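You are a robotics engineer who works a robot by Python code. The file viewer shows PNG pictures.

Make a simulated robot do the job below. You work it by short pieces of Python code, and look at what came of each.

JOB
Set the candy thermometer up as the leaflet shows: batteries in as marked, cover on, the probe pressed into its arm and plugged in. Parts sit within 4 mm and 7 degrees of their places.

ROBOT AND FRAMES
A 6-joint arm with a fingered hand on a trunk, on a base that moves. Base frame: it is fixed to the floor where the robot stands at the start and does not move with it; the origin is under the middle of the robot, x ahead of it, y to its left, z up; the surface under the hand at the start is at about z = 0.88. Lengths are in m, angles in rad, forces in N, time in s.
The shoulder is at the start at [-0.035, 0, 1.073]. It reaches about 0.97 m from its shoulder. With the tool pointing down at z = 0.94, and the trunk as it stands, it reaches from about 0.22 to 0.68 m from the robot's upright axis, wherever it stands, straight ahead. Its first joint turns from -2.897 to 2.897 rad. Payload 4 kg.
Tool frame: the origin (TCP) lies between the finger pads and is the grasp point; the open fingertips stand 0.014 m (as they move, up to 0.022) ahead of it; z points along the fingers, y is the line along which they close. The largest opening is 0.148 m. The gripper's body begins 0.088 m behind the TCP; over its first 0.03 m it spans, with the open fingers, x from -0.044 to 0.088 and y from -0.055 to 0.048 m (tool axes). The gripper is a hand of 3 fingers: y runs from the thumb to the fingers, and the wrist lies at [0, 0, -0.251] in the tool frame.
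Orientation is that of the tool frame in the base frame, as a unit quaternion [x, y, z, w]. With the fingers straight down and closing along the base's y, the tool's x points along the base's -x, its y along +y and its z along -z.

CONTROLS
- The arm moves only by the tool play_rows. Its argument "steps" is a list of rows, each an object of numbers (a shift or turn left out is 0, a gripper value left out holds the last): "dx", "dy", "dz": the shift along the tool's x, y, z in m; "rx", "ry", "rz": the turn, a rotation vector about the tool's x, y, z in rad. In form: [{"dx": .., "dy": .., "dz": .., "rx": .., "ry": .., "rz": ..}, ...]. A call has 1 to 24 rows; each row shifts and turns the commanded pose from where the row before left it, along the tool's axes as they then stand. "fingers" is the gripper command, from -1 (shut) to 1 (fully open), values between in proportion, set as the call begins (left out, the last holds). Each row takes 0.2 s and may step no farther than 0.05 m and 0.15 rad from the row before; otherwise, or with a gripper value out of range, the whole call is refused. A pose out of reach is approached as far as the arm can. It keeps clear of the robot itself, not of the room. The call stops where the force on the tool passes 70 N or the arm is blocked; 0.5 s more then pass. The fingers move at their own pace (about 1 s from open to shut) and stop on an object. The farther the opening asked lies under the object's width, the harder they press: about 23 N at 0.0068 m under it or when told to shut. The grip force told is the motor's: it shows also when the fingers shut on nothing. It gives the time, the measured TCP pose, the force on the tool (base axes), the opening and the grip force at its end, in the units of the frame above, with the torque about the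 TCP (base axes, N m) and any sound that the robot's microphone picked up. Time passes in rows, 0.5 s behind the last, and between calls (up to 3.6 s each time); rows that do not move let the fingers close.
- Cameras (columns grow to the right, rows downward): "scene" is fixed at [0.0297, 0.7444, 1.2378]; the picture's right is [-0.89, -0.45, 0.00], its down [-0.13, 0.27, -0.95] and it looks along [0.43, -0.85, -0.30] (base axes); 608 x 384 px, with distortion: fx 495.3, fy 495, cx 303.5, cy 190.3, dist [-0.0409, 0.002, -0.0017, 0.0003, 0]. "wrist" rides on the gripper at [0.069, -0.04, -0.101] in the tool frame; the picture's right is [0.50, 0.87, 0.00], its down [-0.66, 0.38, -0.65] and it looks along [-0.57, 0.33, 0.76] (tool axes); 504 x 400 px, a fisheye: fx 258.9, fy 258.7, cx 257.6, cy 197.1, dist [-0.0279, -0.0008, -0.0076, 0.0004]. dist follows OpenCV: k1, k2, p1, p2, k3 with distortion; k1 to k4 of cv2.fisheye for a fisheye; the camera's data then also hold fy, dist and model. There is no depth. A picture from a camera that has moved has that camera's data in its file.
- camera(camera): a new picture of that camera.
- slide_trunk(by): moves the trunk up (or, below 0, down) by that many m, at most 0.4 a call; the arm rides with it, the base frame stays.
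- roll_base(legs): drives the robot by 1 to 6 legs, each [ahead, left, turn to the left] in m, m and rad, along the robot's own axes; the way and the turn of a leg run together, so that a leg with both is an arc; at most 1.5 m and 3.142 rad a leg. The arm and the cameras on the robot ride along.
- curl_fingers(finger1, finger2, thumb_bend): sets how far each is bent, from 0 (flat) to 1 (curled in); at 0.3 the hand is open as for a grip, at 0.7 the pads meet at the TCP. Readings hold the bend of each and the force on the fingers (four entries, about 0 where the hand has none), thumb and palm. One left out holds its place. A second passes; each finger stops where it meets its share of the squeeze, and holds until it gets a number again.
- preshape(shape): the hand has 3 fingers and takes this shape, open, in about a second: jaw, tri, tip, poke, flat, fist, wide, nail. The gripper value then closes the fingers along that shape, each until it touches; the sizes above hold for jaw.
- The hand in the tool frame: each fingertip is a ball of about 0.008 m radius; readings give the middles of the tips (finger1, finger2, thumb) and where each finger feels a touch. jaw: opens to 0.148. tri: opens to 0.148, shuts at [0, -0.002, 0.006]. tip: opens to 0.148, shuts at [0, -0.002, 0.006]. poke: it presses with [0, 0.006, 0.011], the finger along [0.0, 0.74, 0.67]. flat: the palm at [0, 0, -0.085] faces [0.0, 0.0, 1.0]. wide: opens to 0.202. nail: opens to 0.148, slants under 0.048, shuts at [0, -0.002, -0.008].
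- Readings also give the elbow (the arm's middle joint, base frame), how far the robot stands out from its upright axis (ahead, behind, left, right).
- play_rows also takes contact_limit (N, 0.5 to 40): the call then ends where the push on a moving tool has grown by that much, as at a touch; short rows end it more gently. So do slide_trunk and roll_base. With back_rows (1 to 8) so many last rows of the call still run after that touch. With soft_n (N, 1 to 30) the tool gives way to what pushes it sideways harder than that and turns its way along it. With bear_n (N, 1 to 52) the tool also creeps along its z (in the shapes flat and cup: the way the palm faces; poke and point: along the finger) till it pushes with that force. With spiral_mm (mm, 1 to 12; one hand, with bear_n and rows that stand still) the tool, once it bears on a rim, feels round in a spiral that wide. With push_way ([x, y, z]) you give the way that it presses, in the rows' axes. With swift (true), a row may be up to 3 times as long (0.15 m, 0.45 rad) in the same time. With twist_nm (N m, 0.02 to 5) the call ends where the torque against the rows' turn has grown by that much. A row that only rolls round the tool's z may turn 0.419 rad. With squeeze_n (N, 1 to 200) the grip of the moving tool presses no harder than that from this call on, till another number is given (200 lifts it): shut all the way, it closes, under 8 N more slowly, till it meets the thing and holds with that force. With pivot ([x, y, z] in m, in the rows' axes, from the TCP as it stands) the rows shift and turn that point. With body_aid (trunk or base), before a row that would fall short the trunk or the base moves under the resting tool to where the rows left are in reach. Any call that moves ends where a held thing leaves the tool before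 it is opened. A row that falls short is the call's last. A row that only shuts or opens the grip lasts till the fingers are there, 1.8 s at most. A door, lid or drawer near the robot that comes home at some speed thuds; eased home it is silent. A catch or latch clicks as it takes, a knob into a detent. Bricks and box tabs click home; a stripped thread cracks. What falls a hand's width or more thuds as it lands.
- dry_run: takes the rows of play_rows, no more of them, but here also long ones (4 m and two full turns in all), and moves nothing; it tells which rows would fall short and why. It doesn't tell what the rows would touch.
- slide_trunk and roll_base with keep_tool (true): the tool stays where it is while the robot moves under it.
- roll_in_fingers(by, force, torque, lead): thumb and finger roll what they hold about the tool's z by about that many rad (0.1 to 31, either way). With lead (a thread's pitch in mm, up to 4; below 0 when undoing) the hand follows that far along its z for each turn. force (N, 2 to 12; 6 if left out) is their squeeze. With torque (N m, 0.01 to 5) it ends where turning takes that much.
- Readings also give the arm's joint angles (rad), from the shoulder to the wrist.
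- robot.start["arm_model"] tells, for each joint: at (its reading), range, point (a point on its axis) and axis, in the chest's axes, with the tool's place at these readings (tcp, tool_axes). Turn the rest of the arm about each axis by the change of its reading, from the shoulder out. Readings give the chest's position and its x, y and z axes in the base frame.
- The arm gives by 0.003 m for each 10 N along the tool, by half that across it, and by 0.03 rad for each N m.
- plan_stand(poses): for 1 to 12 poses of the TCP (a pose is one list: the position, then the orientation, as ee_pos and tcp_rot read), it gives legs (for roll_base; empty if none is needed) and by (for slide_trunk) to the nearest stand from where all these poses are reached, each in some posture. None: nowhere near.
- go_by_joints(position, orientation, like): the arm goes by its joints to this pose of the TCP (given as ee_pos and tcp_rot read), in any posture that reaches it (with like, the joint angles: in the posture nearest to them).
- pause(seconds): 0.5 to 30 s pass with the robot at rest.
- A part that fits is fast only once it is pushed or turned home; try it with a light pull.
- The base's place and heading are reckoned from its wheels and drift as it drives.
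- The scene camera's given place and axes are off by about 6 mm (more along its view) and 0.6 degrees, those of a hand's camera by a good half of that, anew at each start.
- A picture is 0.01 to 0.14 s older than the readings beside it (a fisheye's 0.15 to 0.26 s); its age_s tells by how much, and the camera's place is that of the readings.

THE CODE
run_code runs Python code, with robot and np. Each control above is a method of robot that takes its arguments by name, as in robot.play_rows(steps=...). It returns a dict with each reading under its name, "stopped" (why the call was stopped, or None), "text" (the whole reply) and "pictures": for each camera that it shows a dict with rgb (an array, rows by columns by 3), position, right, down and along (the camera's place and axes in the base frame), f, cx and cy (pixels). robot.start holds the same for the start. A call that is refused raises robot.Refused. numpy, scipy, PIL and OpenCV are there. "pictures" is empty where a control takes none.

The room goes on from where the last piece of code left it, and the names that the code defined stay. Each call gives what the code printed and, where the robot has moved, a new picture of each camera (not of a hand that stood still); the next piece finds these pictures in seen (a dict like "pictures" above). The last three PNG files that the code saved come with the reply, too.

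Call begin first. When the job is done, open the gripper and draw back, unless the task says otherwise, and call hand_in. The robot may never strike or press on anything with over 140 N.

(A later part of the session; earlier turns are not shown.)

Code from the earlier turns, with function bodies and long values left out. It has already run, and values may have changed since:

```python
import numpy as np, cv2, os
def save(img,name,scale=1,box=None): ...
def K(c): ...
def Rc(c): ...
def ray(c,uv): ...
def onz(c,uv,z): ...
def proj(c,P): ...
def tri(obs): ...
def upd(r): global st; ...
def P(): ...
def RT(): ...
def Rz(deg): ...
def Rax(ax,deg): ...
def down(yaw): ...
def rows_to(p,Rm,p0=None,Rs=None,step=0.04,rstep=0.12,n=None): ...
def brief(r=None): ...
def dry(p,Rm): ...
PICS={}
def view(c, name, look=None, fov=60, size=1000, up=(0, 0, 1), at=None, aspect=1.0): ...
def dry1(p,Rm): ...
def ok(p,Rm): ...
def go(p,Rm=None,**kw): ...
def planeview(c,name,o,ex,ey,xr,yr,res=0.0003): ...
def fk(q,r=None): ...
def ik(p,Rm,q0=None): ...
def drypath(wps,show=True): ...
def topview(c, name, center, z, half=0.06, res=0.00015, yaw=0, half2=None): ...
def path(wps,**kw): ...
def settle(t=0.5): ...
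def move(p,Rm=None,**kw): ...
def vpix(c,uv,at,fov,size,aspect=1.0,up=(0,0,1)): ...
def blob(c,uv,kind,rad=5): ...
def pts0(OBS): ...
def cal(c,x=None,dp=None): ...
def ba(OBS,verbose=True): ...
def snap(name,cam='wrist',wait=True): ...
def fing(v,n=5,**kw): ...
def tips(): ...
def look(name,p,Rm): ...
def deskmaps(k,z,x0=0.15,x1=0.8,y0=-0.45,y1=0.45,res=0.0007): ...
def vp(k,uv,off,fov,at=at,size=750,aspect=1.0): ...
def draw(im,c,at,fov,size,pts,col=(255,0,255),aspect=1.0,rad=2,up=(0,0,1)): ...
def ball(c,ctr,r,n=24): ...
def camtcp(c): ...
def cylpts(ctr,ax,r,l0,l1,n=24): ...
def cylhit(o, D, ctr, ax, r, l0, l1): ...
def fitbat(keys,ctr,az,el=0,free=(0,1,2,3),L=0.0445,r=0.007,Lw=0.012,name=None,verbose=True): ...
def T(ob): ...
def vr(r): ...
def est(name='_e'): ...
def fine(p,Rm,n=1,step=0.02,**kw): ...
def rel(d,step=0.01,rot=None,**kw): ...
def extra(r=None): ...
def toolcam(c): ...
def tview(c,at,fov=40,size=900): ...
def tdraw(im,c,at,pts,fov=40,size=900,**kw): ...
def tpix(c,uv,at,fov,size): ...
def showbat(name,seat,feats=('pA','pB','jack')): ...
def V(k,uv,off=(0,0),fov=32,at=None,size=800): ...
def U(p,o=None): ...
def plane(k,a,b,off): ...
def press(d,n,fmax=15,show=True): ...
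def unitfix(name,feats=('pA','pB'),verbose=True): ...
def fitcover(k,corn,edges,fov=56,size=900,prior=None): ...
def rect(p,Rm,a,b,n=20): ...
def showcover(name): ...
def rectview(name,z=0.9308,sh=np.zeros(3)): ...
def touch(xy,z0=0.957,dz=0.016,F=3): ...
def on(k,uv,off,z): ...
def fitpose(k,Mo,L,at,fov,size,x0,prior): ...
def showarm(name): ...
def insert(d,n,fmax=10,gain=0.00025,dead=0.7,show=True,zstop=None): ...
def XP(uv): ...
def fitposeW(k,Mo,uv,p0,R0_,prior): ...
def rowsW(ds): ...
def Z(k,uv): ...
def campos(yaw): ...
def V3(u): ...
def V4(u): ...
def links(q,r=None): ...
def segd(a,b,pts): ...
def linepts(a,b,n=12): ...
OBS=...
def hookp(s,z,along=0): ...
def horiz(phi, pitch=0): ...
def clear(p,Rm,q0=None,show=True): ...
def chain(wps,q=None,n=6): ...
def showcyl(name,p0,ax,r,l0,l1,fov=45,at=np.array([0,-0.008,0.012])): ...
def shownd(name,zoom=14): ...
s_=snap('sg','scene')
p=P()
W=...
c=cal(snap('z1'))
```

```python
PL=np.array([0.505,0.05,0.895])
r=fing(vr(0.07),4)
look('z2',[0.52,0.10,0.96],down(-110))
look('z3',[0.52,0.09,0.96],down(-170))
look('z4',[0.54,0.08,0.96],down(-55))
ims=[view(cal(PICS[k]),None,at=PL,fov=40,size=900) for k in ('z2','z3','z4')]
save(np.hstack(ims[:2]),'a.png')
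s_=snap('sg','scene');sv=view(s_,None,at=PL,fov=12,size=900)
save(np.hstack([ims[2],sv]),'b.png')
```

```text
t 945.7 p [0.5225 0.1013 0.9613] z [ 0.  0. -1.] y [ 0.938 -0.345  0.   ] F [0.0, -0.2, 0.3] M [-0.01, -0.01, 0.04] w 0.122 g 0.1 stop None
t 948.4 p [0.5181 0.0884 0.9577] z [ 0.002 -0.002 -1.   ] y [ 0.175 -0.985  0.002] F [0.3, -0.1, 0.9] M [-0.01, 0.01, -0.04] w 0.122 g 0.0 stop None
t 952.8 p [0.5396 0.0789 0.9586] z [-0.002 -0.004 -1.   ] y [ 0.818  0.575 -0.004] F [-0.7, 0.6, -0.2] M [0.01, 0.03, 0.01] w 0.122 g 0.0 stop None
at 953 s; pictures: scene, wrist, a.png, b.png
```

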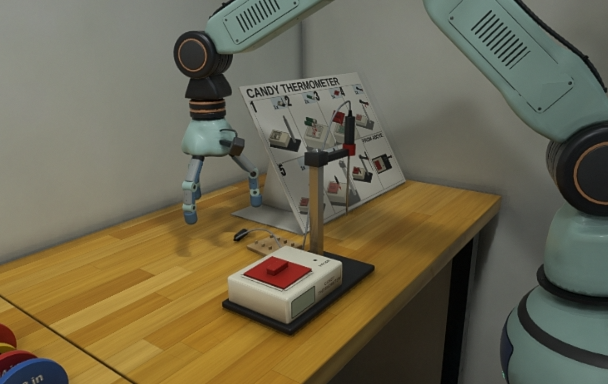

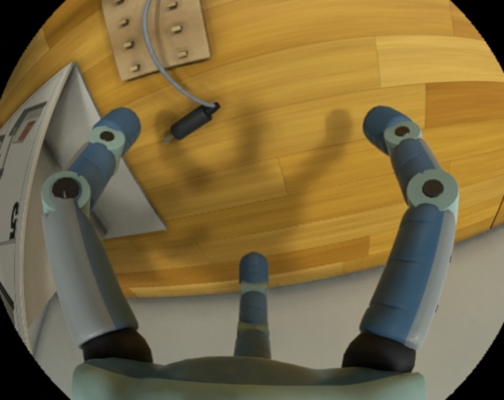

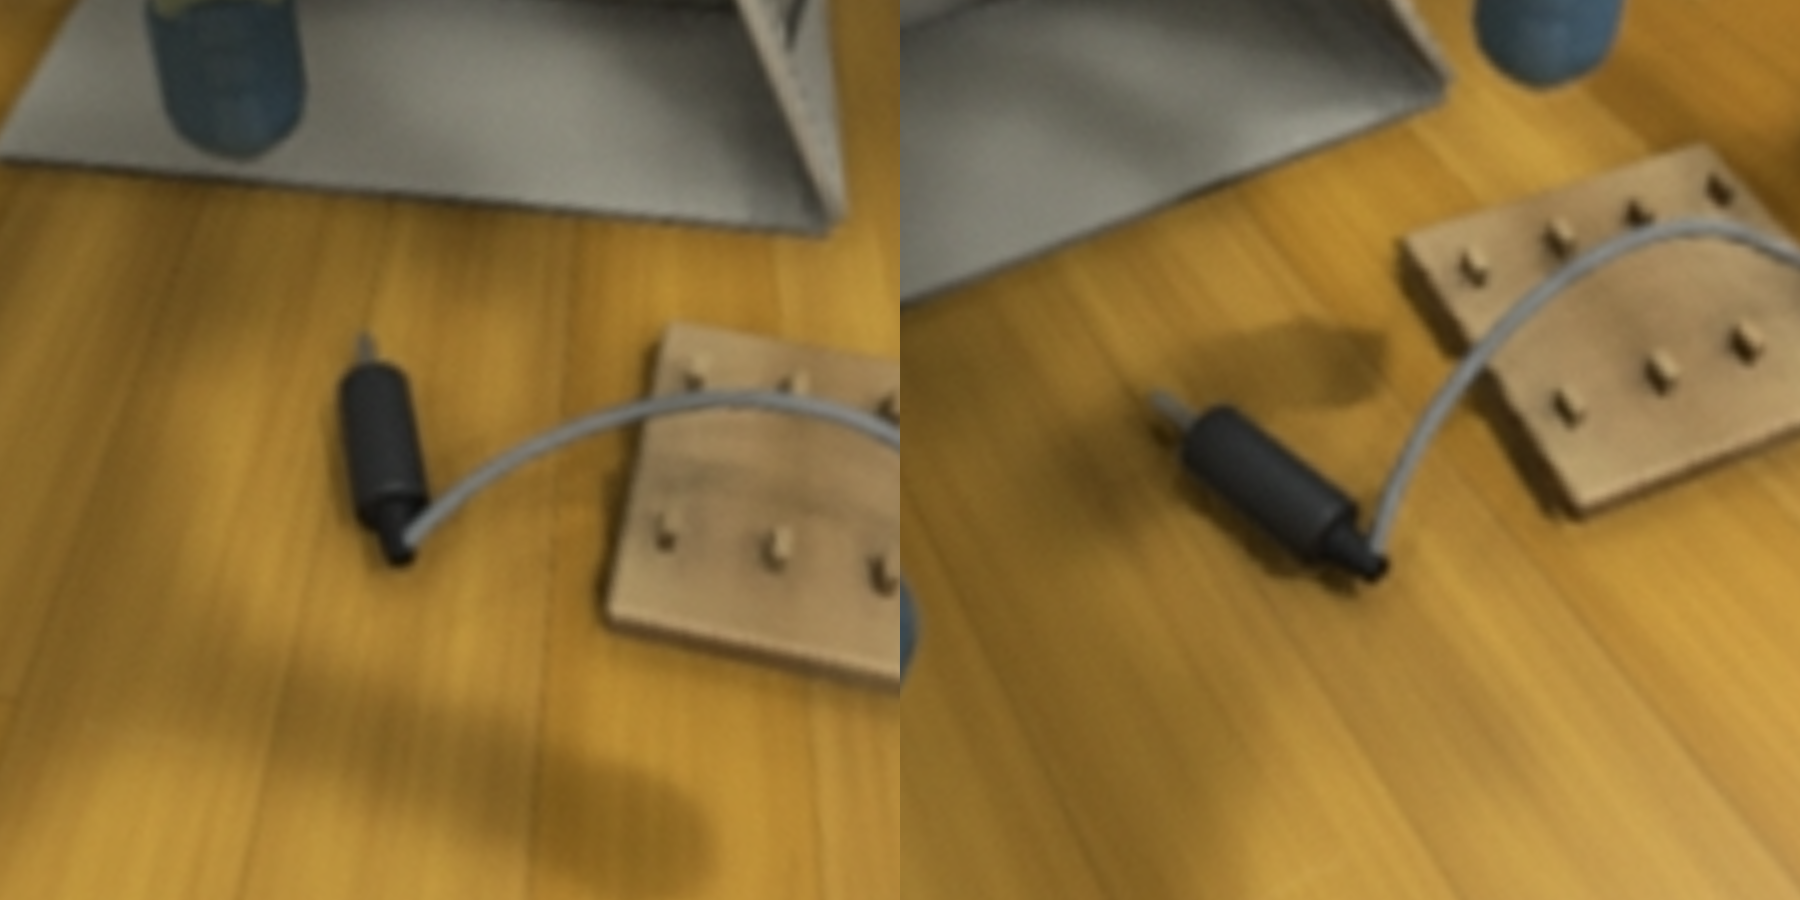

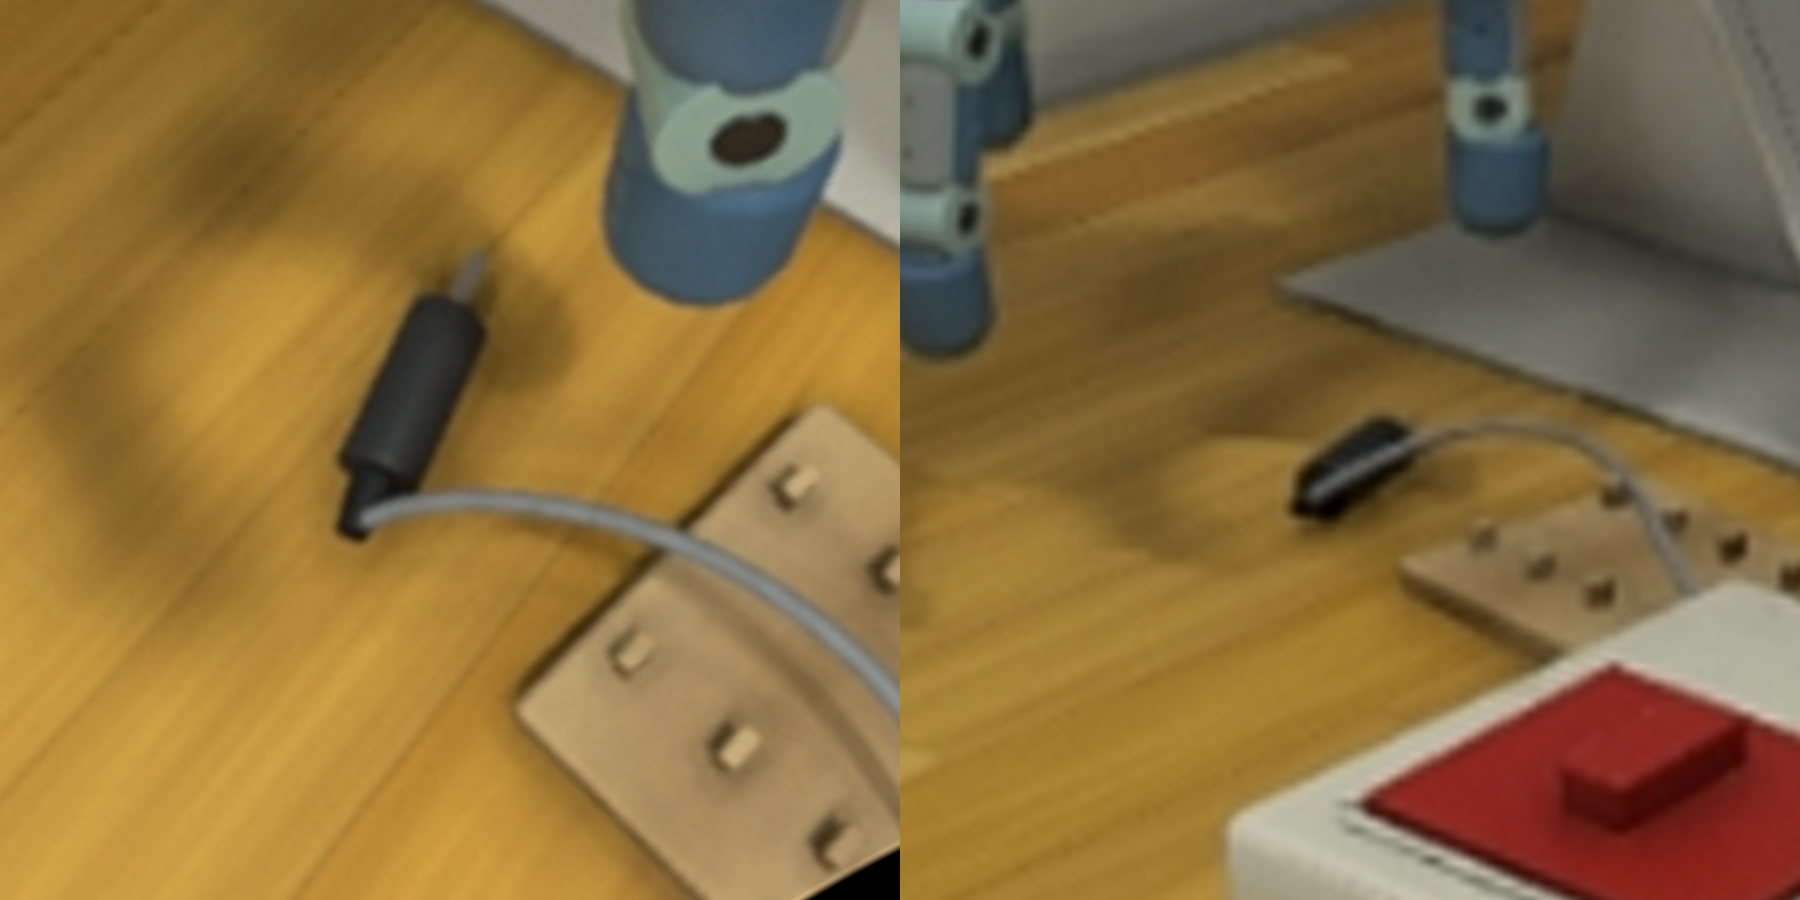

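```python
def VV(k,u): return V(k,u,(0,0),40,PL,900)
for nme,us in (('pin',[(363,334),(1153-900,393),(479,252)]),('rear',[(399,557),(1377-900,568),(352,530)]),('joint',[(404,543),(1374-900,555),(360,521)])):
    print(nme,T([VV(k,u) for k,u in zip(('z2','z3','z4'),us)]))
cur={'z2':[(408,541),(450,505),(500,470),(560,437),(620,414),(680,402),(740,399),(800,405),(860,422),(899,440)],
     'z3':[(476,550),(490,500),(520,440),(560,382),(610,322),(670,272),(740,238),(800,226),(850,235),(899,262)],
     'z4':[(362,520),(400,505),(460,497),(530,501),(600,516),(680,543),(760,587),(830,642),(899,715)]}
def dense(pts,n=300):
    pts=np.array(pts,float);s=np.r_[0,np.cumsum(np.linalg.norm(np.diff(pts,axis=0),axis=1))]
    from scipy.interpolate import CubicSpline
    return CubicSpline(s,pts)(np.linspace(0,s[-1],n))
D={k:np.array([VV(k,u)[1] for u in dense(v)]) for k,v in cur.items()}
c2=cal(PICS['z4']);res=[]
for uv in D['z4'][::20]:
    d=ray(c2,uv);pts=c2['position']+np.linspace(0.12,0.22,400)[:,None]*d
    e=sum(np.min(np.linalg.norm(proj(cal(PICS[k]),pts)[:,None]-D[k][None],axis=2),axis=1)**2 for k in ('z2','z3'))
    i=np.argmin(e);res.append(pts[i]);print(pts[i].round(4),round(float(np.sqrt(e[i])),2),round(float(np.linalg.norm(pts[i]-res[0])),4))
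CAB=np.array(res)
draw(sv,s_,PL,12,900,CAB);save(sv,'a.png')
```

```text
pin (array([0.5196, 0.0131, 0.887 ]), [array([-0.6,  0.3]), array([0.7, 0.1]), array([ 0.8, -0.5])])
rear (array([0.5137, 0.0658, 0.8872]), [array([-1. ,  0.4]), array([ 0.6, -0.3]), array([ 0.9, -0.1])])
joint (array([0.5129, 0.0643, 0.8887]), [array([-0.7,  0.1]), array([ 0.5, -0.1]), array([ 0.7, -0. ])])
[0.5119 0.0644 0.8911] 0.46 0.0
[0.5071 0.0613 0.8956] 1.93 0.0073
[0.502  0.0586 0.8981] 2.46 0.0134
[0.4967 0.0564 0.8999] 2.52 0.0193
[0.4912 0.0549 0.9018] 2.36 0.0251
[0.4856 0.0545 0.9048] 1.94 0.0313
[0.4801 0.0541 0.9069] 1.41 0.0369
[0.4748 0.0537 0.9081] 1.07 0.0422
[0.4696 0.0536 0.9089] 0.81 0.0471
[0.4645 0.0542 0.9103] 0.51 0.0521
[0.4596 0.0551 0.9112] 0.29 0.0568
[0.4548 0.0561 0.9117] 0.17 0.0613
[0.4502 0.0575 0.9121] 0.14 0.0656
[0.4457 0.0591 0.9122] 0.25 0.0697
[0.4413 0.0607 0.9117] 0.42 0.0736
at 953 s; pictures: a.png
```

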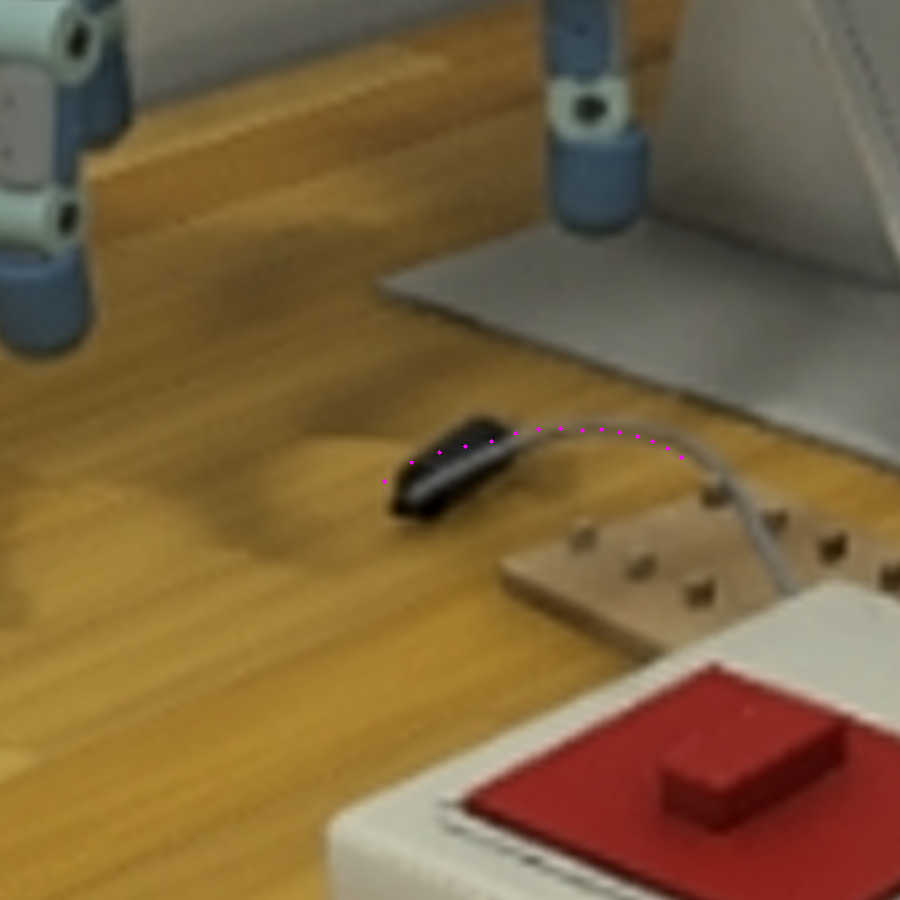

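```python
sc=PICS['sg']
def VS(u): return vpix(sc,u,PL,12,900)
off=VS((400,510))-proj(sc,[0.5137,0.0658,0.8872]);print('scene off',off)
Ds=np.array([VS(u)-off for u in dense([(412,497),(450,472),(500,450),(550,433),(600,425),(650,430),(700,455),(740,500),(790,590)])])
res=[]
for uv in D['z4'][::20]:
    d=ray(c2,uv);pts=c2['position']+np.linspace(0.12,0.22,400)[:,None]*d
    e=sum(np.min(np.linalg.norm(proj(cal(PICS[k]),pts)[:,None]-D[k][None],axis=2),axis=1)**2 for k in ('z2','z3'))+9*np.min(np.linalg.norm(proj(sc,pts)[:,None]-Ds[None],axis=2),axis=1)**2
    i=np.argmin(e);res.append(pts[i]);print(pts[i].round(4),round(float(np.sqrt(e[i])),2),round(float(np.linalg.norm(pts[i]-np.array([0.5135,0.0635,0.887]))),4))
CAB=np.array(res)
r=fing(vr(0.03),5)
W=[([0.52,0.09,0.97],down(0)),([0.489,0.056,0.945],down(12))]
chain(W);path(W,step=0.02,contact_limit=4)
c=cal(snap('z5'));im=view(c,None,at=PL,fov=45,size=1000);draw(im,c,PL,45,1000,CAB);save(im,'a.png')
```

```text
scene off [3.1567 1.162 ]
[0.5122 0.064  0.89  ] 0.86 0.0033
[0.5074 0.0608 0.8942] 1.99 0.0098
[0.5021 0.0584 0.8977] 2.47 0.0164
[0.4965 0.0569 0.901 ] 2.56 0.023
[0.4909 0.0558 0.9041] 2.46 0.0293
[0.4854 0.0553 0.9069] 2.08 0.0354
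[0.4799 0.0552 0.9094] 1.7 0.0412
[0.4747 0.0551 0.9113] 1.66 0.0466
[0.4696 0.0553 0.9128] 1.8 0.0516
[0.4646 0.0557 0.9137] 1.85 0.0563
[0.4598 0.0564 0.9144] 1.86 0.0607
[0.4551 0.0574 0.9147] 1.77 0.065
[0.4505 0.0586 0.9147] 1.64 0.069
[0.446  0.0598 0.914 ] 1.51 0.0728
[0.4416 0.0612 0.9128] 1.35 0.0765
[0.52 0.09 0.97] q [-0.17  0.44 -0.    1.49 -0.03  1.05 -1.39] err 0.0 elbow [0.21 0.03 1.36] {'stand': [0.228, 0.197, 0.175, 0.18], 'leaf': [0.422, 0.325, 0.162, 0.13]}
[0.489 0.056 0.945] q [-0.11  0.38  0.    1.67 -0.02  0.93 -1.66] err 0.0 elbow [0.19 0.02 1.37] {'stand': [0.241, 0.192, 0.145, 0.152], 'leaf': [0.439, 0.332, 0.136, 0.094]}
t 961.6 p [0.4904 0.058  0.9433] z [-0.004 -0.004 -1.   ] y [-0.207  0.978 -0.004] F [0.0, -0.1, 0.4] M [0.01, -0.01, 0.02] w 0.0425 g 0.1 stop None
at 962 s; pictures: scene, wrist, a.png
```

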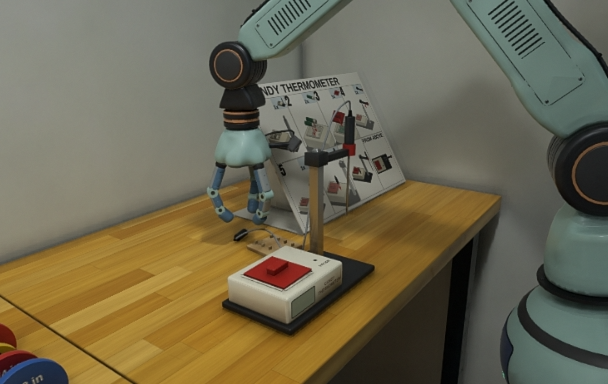

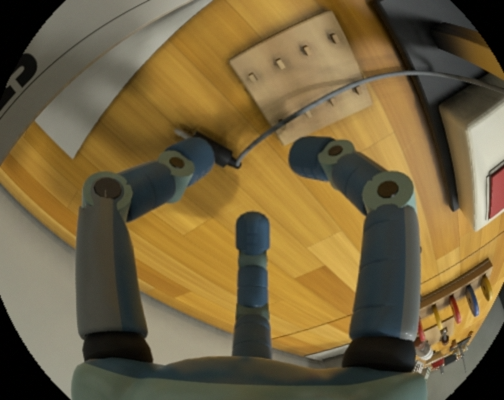

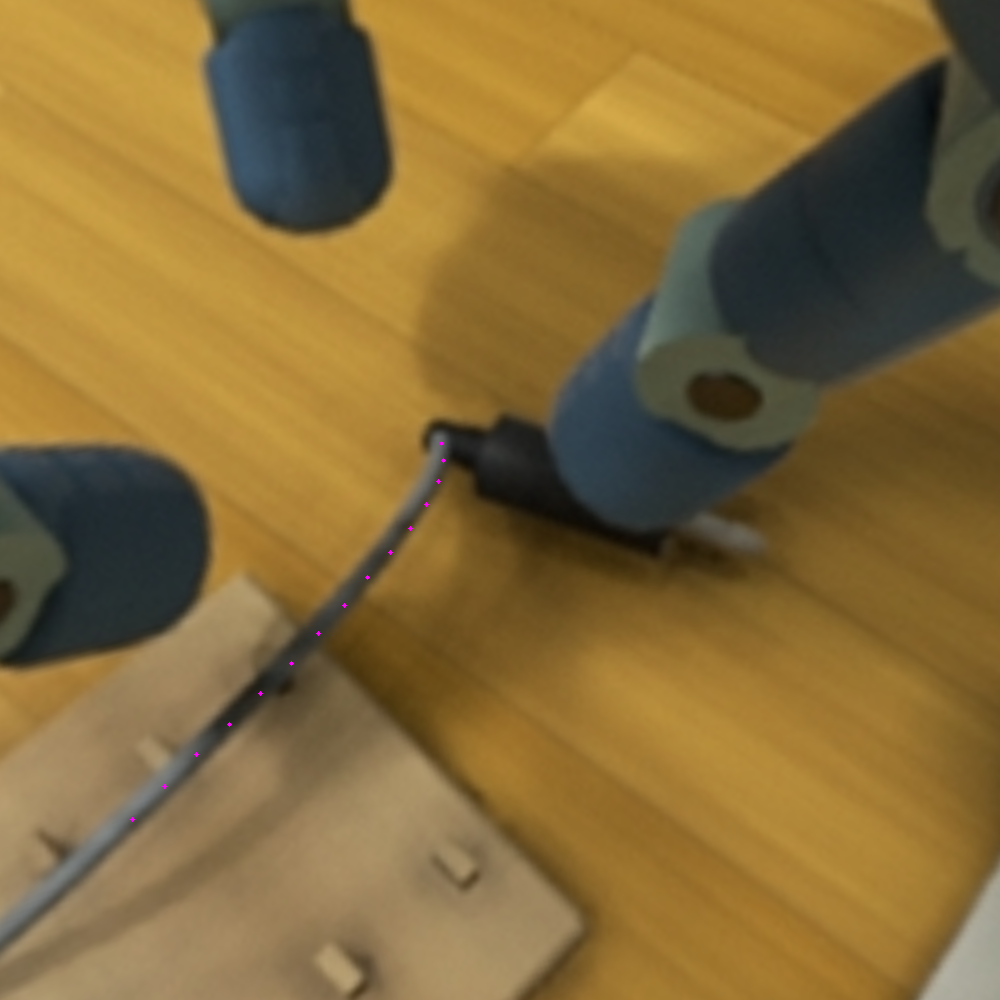

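```python
Rc_=down(11);CP=np.array([0.4935,0.0563,0.9027])
r=fing(vr(0.022),4);tips()
tg=CP+0.002*Rc_[:,1]+np.array([0,0,0.0035])
fine(tg+[0,0,0.014],Rc_,n=2,step=0.01)
fine(tg,Rc_,n=1,step=0.003,contact_limit=2)
AC=np.array([0,-0.002,0.006])
c=snap('z6');a=tview(c,AC,50,900)
r=fing(-1,12,squeeze_n=6);tips();extra();brief()
c=snap('z7');b=tview(c,AC,50,900);save(np.hstack([a,b]),'a.png')
s_=snap('sg','scene');view(s_,'b.png',at=PL,fov=12,size=900);
```

```text
w 0.0269 bend [0.63, 0.62, 0.63] tips [[0.0191, 0.0116, 0.0063], [-0.0195, 0.011, 0.0055], [0.0005, -0.0221, 0.0061]] ff [0.1, 0.0, 0.0, 0.1, 0.1, 0.1] g 0.0
est [0.4935 0.0588 0.9224] err [0.0004 0.0005 0.0022] rot err deg [ 0.22  0.14 -0.16] F [0.3, -0.2, -0.3]
stopped in row 6: the force on the tool changed by as much as was asked; the commanded pose now lies on the row's line, as far along as the tool got
est [0.4924 0.0584 0.9074] err [-0.0007  0.0001  0.0012] rot err deg [ 0.15  0.14 -0.13] F [-0.4, 0.4, 1.5]
w 0.0 bend [0.7, 0.69, 0.7] tips [[0.004, 0.0047, 0.0071], [-0.0059, 0.0061, 0.0072], [0.0003, -0.0044, 0.0071]] ff [0.1, 0.1, 0.0, 0.0, 0.1, 0.0] g 6.0
    mean force: [0.0, 0.08, 0.19]
    finger forces: [0.1, 0.1, 0.0, 0.0, 0.1, 0.0]
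    fingertips: [[0.004, 0.0047, 0.0071], [-0.0059, 0.0061, 0.0072], [0.0003, -0.0044, 0.0071]]
t 971.6 p [0.4926 0.0581 0.908 ] z [-0.002  0.004 -1.   ] y [-0.187  0.982  0.004] F [-0.3, 0.5, -0.6] M [0.03, 0.0, -0.03] w 0.0 g 6.0 stop None
at 973 s; pictures: scene, wrist, a.png, b.png
```

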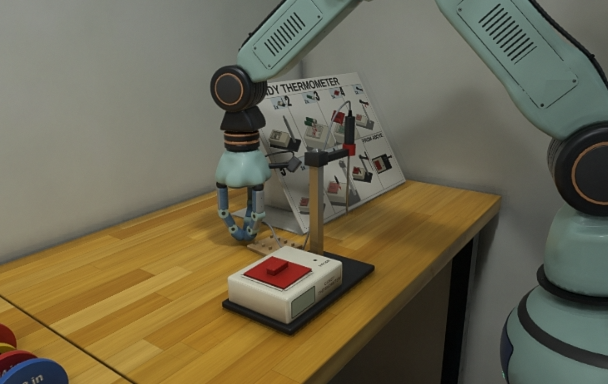

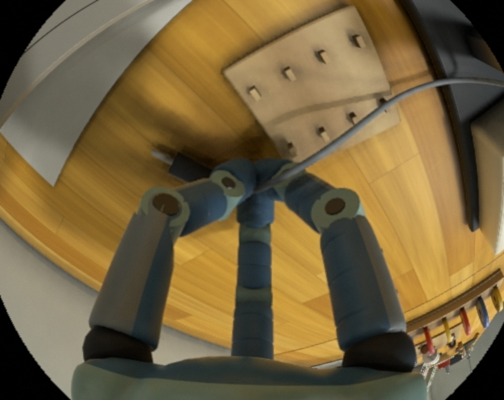

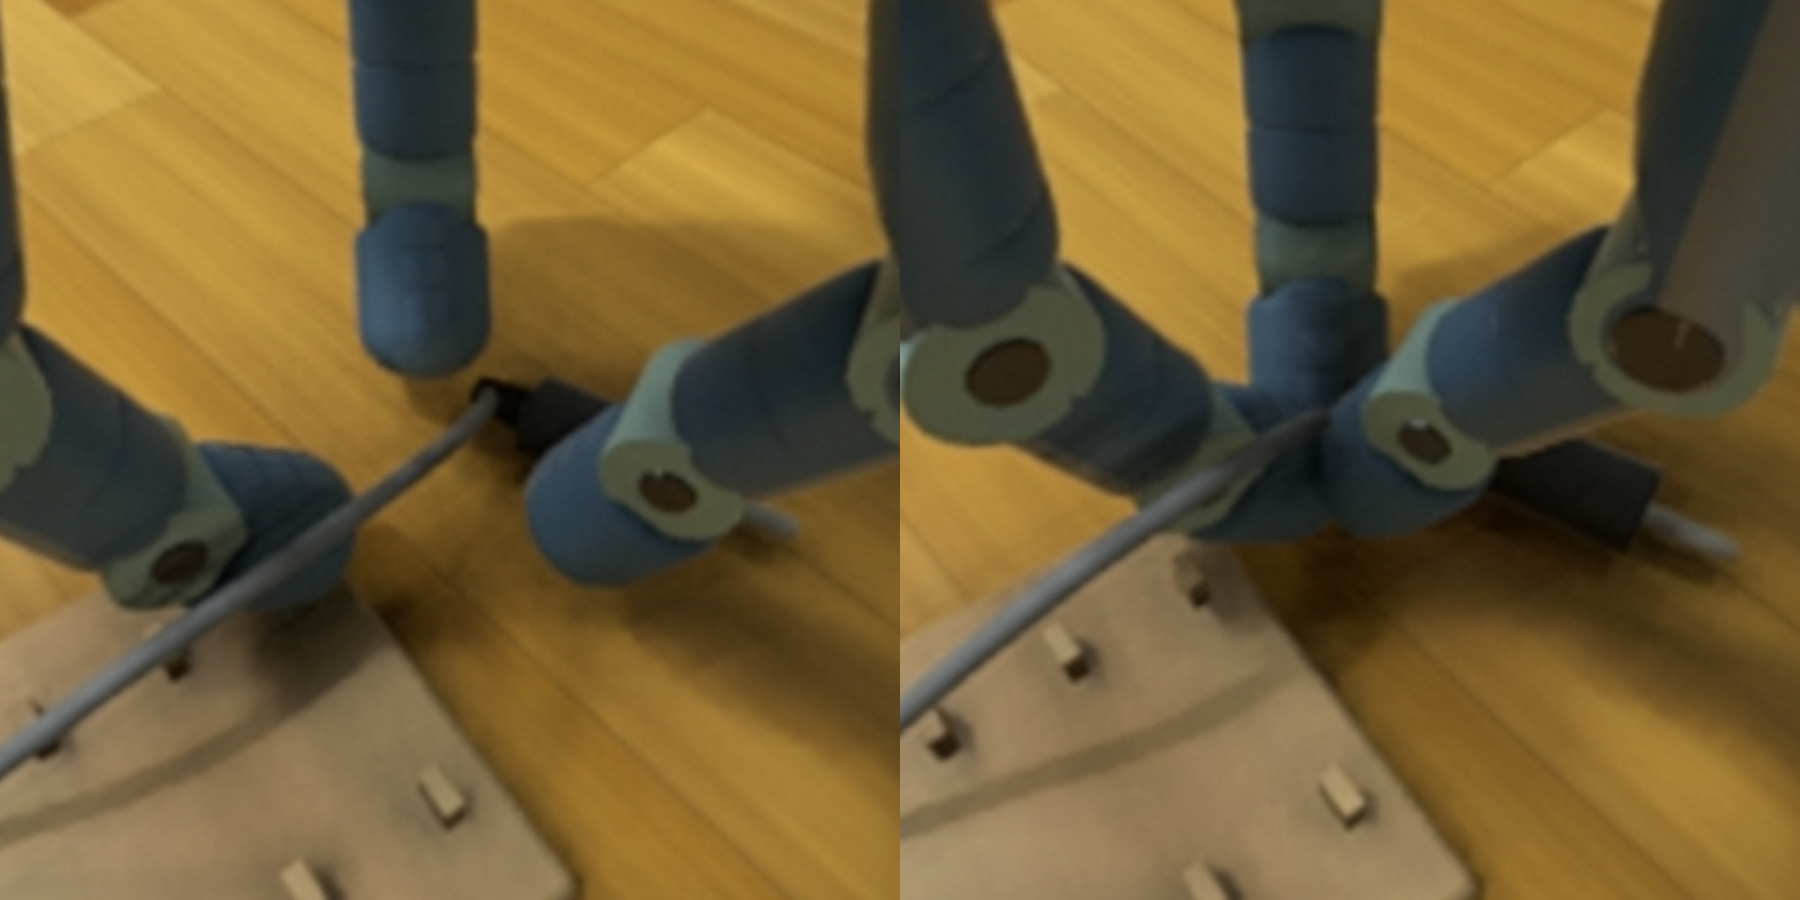

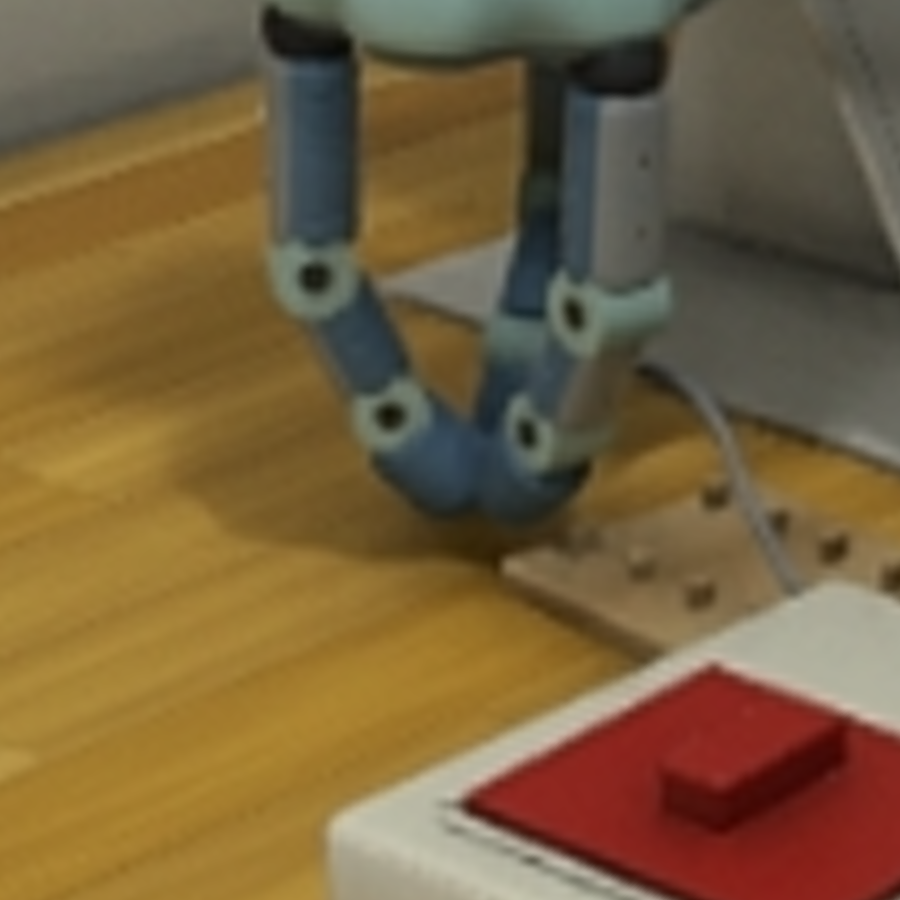

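```python
r=fing(vr(0.03),8)
rel([0,0,0.03],step=0.006);settle()
Rc2=Rax(Rc_[:,1],27)@Rc_;print(Rc2.round(2))
tg=CP-Rc2@np.array([0,0,0.005])
clear(tg,Rc2)
path([(tg-0.022*Rc2[:,2],Rc2)],step=0.01,rstep=0.06,contact_limit=3)
c=cal(snap('z8'));im=view(c,None,at=PL,fov=45,size=900);draw(im,c,PL,45,900,CAB)
s_=snap('sg','scene');sv=view(s_,None,at=PL,fov=12,size=900);save(np.hstack([im,sv]),'a.png')
```

```text
t 976.6 p [0.4918 0.0587 0.9369] z [-0.002  0.004 -1.   ] y [-0.187  0.982  0.004] F [0.0, 0.2, -0.7] M [0.01, -0.01, 0.0] w 0.0448 g 0.1 stop None
[[-0.87 -0.19 -0.45]
 [-0.17  0.98 -0.09]
 [ 0.45  0.   -0.89]]
[0.496 0.057 0.907] q [-0.12  0.77 -0.    1.13 -0.05  1.54 -1.62] err 0.0 elbow [0.29 0.04 1.26] {'stand': [0.122, 0.115, 0.134, 0.202], 'leaf': [0.307, 0.211, 0.12, 0.113]}
t 979.6 p [0.5061 0.0575 0.9262] z [-0.441 -0.094 -0.893] y [-0.196  0.981 -0.007] F [0.0, -0.9, 0.1] M [-0.04, 0.02, 0.02] w 0.0448 g 0.2 stop None
at 981 s; pictures: scene, wrist, a.png
```

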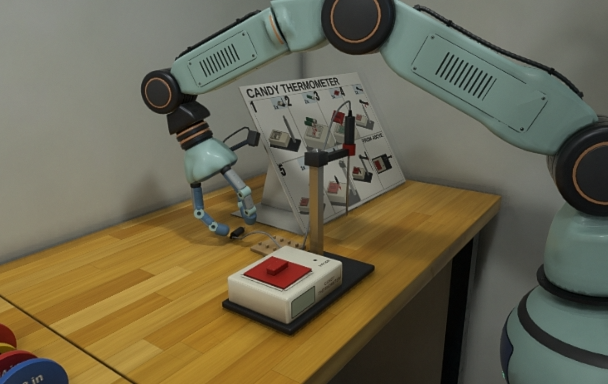

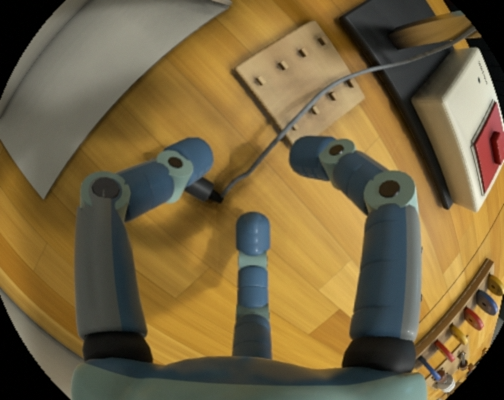

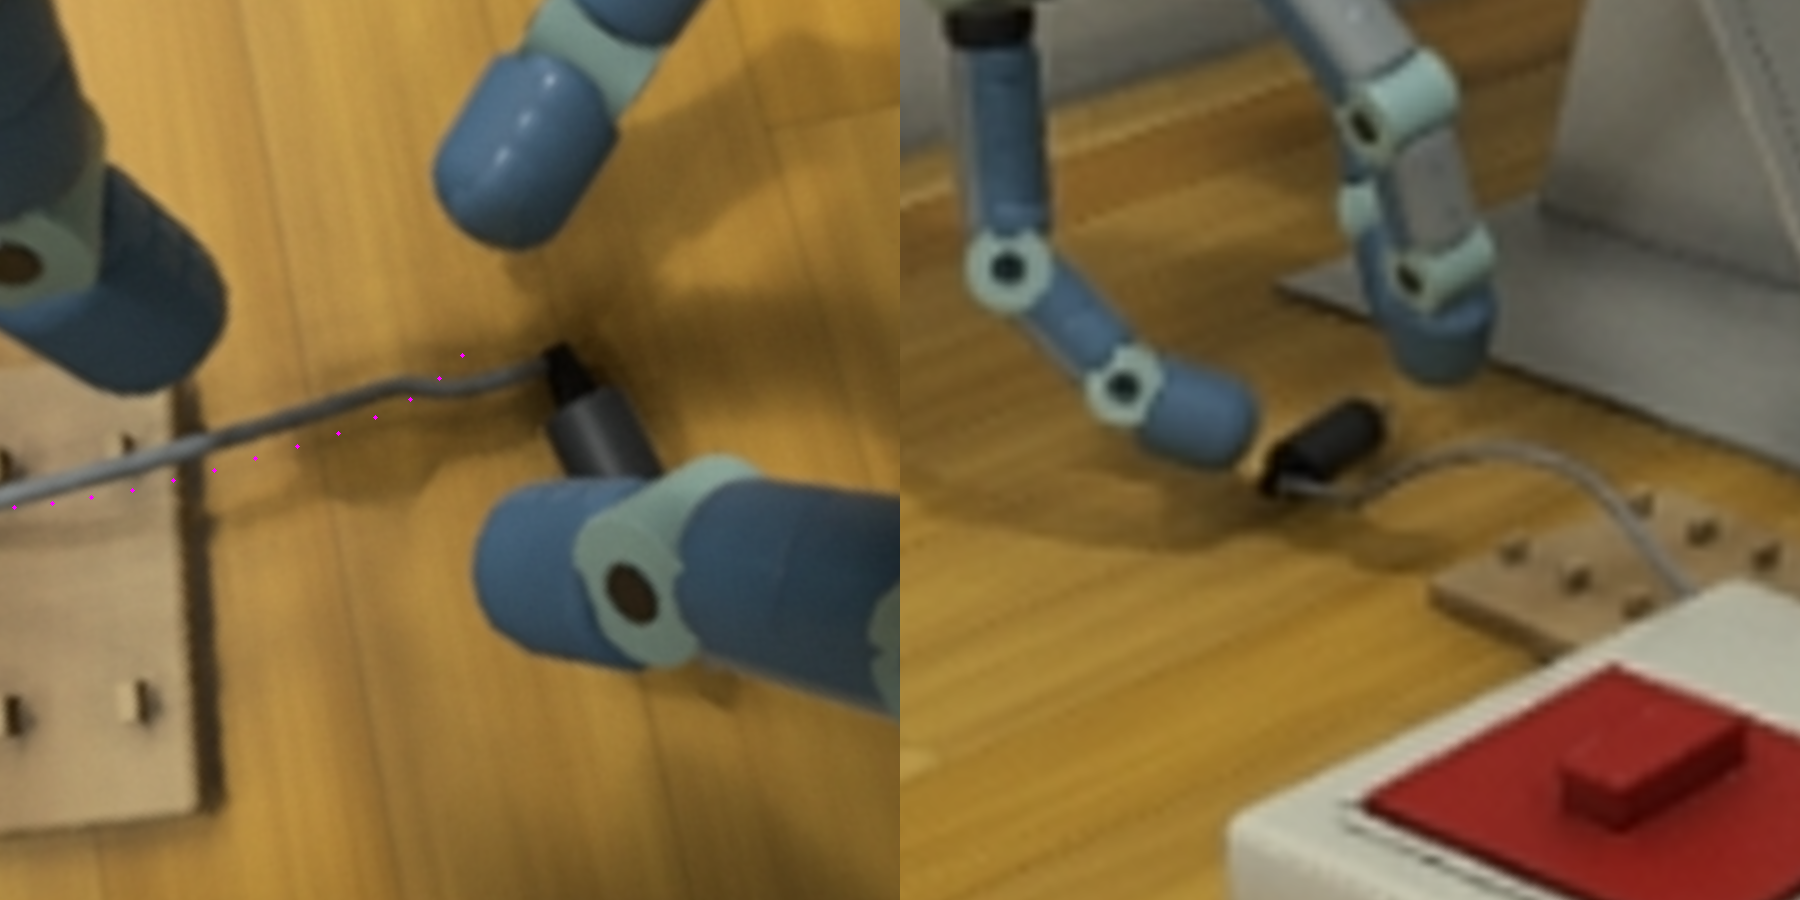

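```python
PL=np.array([0.50,0.055,0.895])
path([(P()+[0,0.01,0.03],Rc2)],step=0.01)
r=fing(vr(0.06),5)
look('z9',[0.52,0.07,0.945],down(-50))
look('z10',[0.50,0.08,0.95],down(-130))
ims=[view(cal(PICS[k]),None,at=PL,fov=40,size=900) for k in ('z8','z9','z10')]
s_=snap('sg2','scene');sv=view(s_,None,at=PL,fov=12,size=900)
save(np.hstack(ims[:2]),'a.png');save(np.hstack([ims[2],sv]),'b.png')
```

```text
t 982.4 p [0.505  0.0693 0.9577] z [-0.45  -0.089 -0.888] y [-0.195  0.981  0.   ] F [0.1, 0.6, 0.0] M [0.01, -0.03, 0.02] w 0.0448 g 0.0 stop None
t 987.1 p [0.5211 0.0673 0.9426] z [ 0.  0. -1.] y [0.767 0.642 0.   ] F [0.0, -0.7, 0.2] M [0.01, -0.01, 0.0] w 0.1023 g 0.0 stop None
t 990.3 p [0.5005 0.0816 0.9507] z [ 0.004 -0.    -1.   ] y [ 0.763 -0.647  0.003] F [0.4, 0.2, -0.3] M [-0.01, -0.01, 0.0] w 0.1023 g 0.2 stop None
at 991 s; pictures: scene, wrist, a.png, b.png
```

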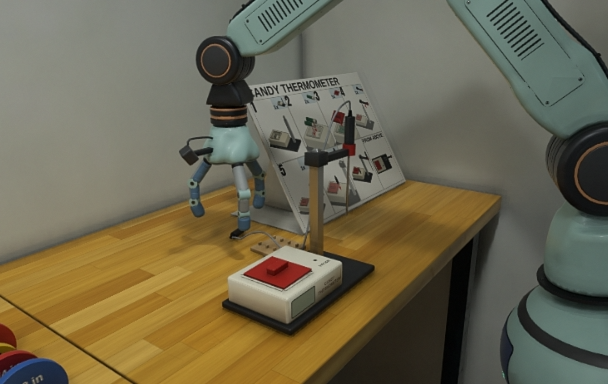

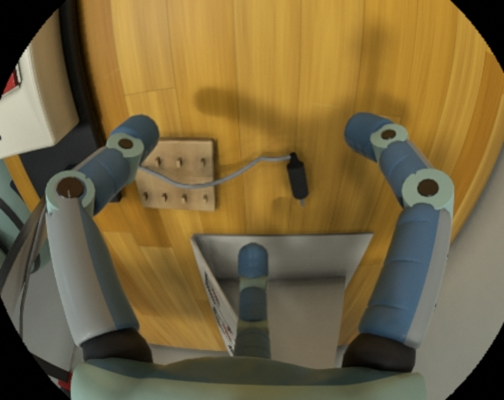

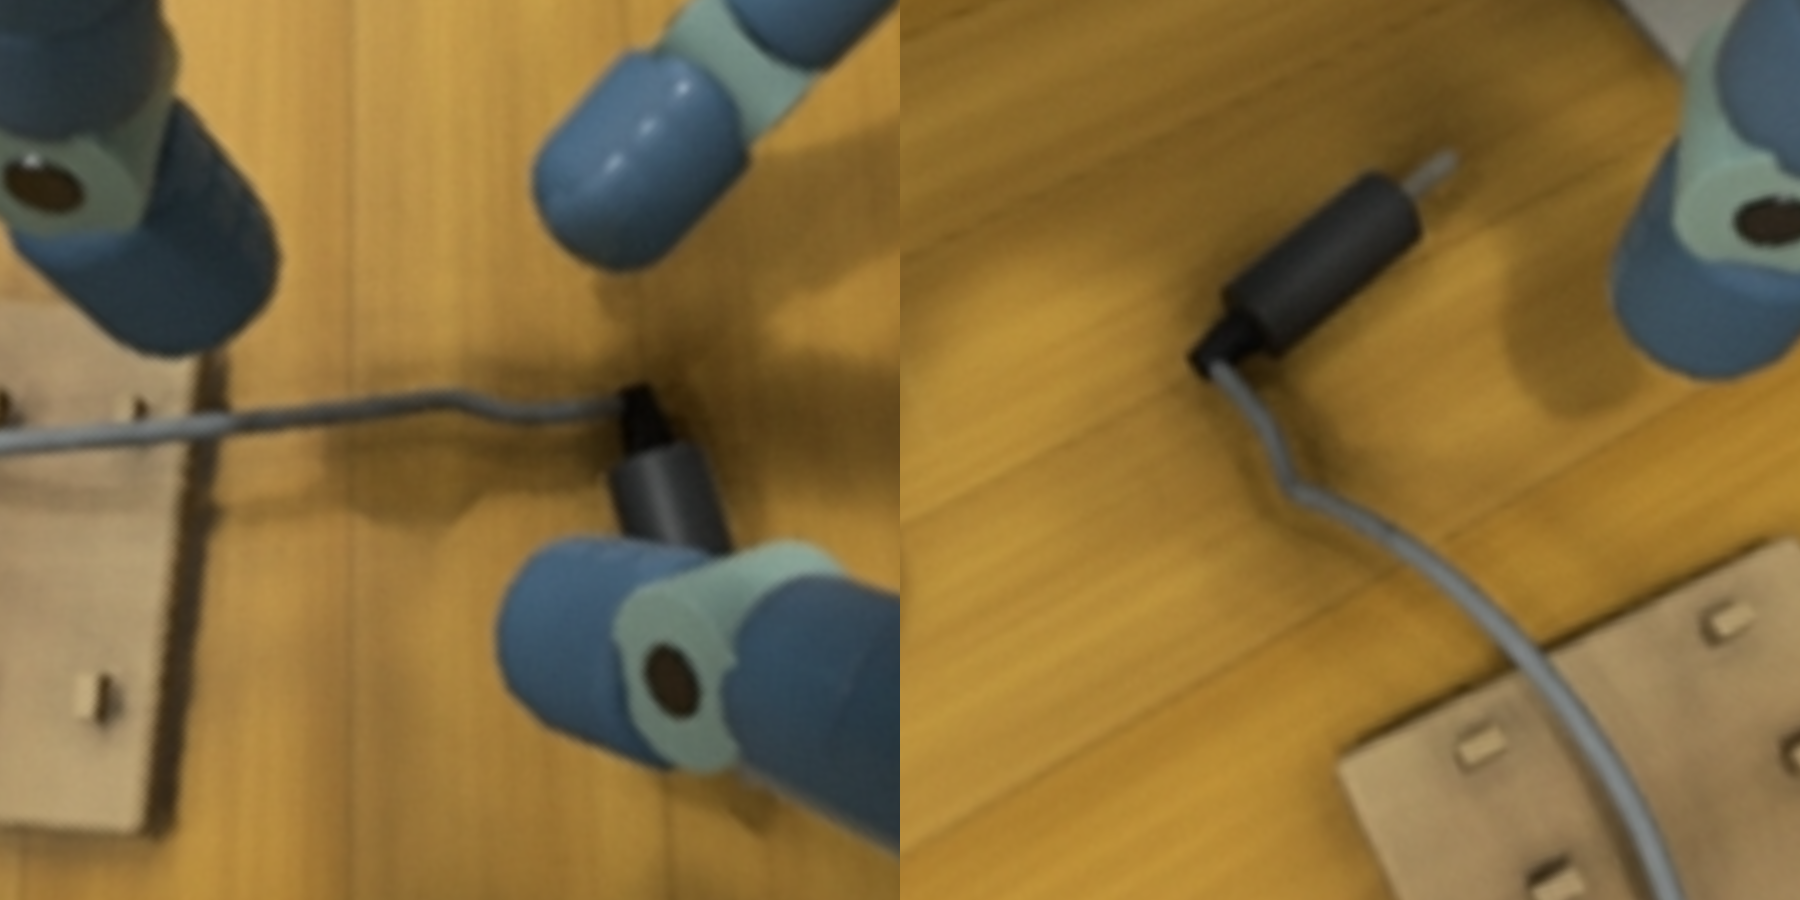

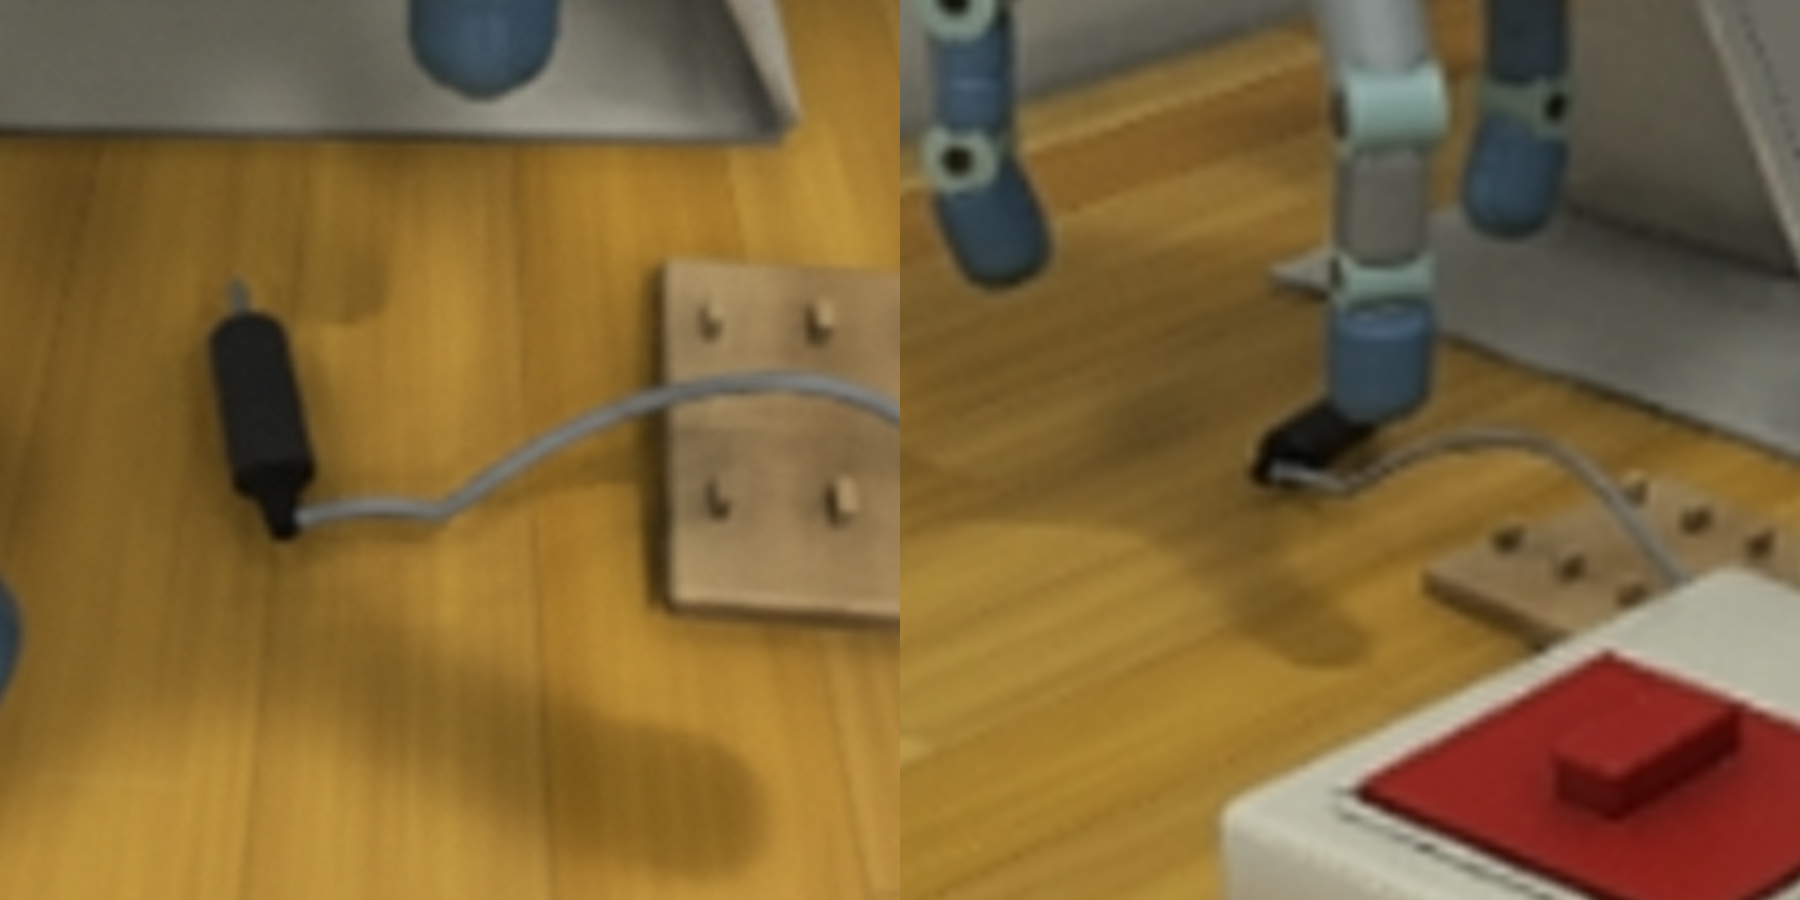

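```python
def VV(k,u): return V(k,u,(0,0),40,PL,900)
pin=T([VV('z9',(556,153)),VV('z10',(237,281))]);rear=T([VV('z8',(634,386)),VV('z9',(298,365)),VV('z10',(285,533))]);kink=T([VV('z8',(452,398)),VV('z9',(394,487)),VV('z10',(436,513))])
print(pin,rear,kink,sep='\n')
sc=PICS['sg2'];off=vpix(sc,(360,472),PL,12,900)-proj(sc,rear[0]);print(off)
cur={'z8':[(452,398),(400,402),(330,413),(250,421),(170,430),(90,439),(0,448)],
     'z9':[(394,487),(440,508),(500,543),(560,592),(620,655),(680,732),(730,812),(770,899)],
     'z10':[(436,513),(480,483),(540,448),(600,418),(670,395),(740,383),(800,381),(860,397),(899,415)]}
D={k:np.array([VV(k,u)[1] for u in dense(v)]) for k,v in cur.items()}
Ds=np.array([vpix(sc,u,PL,12,900)-off for u in dense([(445,487),(480,470),(530,447),(580,435),(630,440),(680,465),(730,515),(780,578)])])
c2=cal(PICS['z10']);res=[]
for uv in D['z10'][::25]:
    d=ray(c2,uv);pts=c2['position']+np.linspace(0.12,0.24,500)[:,None]*d
    e=sum(np.min(np.linalg.norm(proj(cal(PICS[k]),pts)[:,None]-D[k][None],axis=2),axis=1)**2 for k in ('z8','z9'))+4*np.min(np.linalg.norm(proj(sc,pts)[:,None]-Ds[None],axis=2),axis=1)**2
    i=np.argmin(e);res.append(pts[i]);print(pts[i].round(4),round(float(np.sqrt(e[i])),2),round(float(np.linalg.norm(pts[i]-res[0])),4))
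CAB=np.array(res)
print('peg',T([VV('z8',(132,408)),VV('z9',(580,745)),VV('z10',(716,492))]))
```

```text
(array([0.5305, 0.0075, 0.888 ]), [array([ 0.2, -0.4]), array([0.2, 0.3])])
(array([0.5266, 0.061 , 0.8879]), [array([-0.3,  0.5]), array([ 0.1, -0.5]), array([-0.2,  0.2])])
(array([0.5026, 0.0629, 0.8899]), [array([-1.1,  0.9]), array([0.1, 0.1]), array([-1.3,  0. ])])
[3.4246 0.8849]
[0.5035 0.0626 0.8897] 3.25 0.0
[0.4981 0.0621 0.8943] 0.8 0.0071
[0.4926 0.0614 0.8978] 0.53 0.0136
[0.4871 0.0608 0.901 ] 0.4 0.02
[0.4817 0.0604 0.904 ] 0.67 0.0262
[0.4762 0.0603 0.9068] 1.03 0.0323
[0.4705 0.0603 0.9086] 1.43 0.0381
[0.4646 0.0605 0.9096] 1.81 0.0437
[0.4586 0.0607 0.91  ] 2.11 0.0493
[0.4525 0.0613 0.9101] 2.45 0.0549
[0.4463 0.0623 0.9089] 4.09 0.0603
[0.4402 0.0639 0.9065] 11.78 0.0655
peg (array([0.4607, 0.068 , 0.8929]), [array([-0.5,  0. ]), array([0.4, 0.2]), array([-0.6,  0.1])])
at 991 s; pictures: none, as the robot has not moved
```

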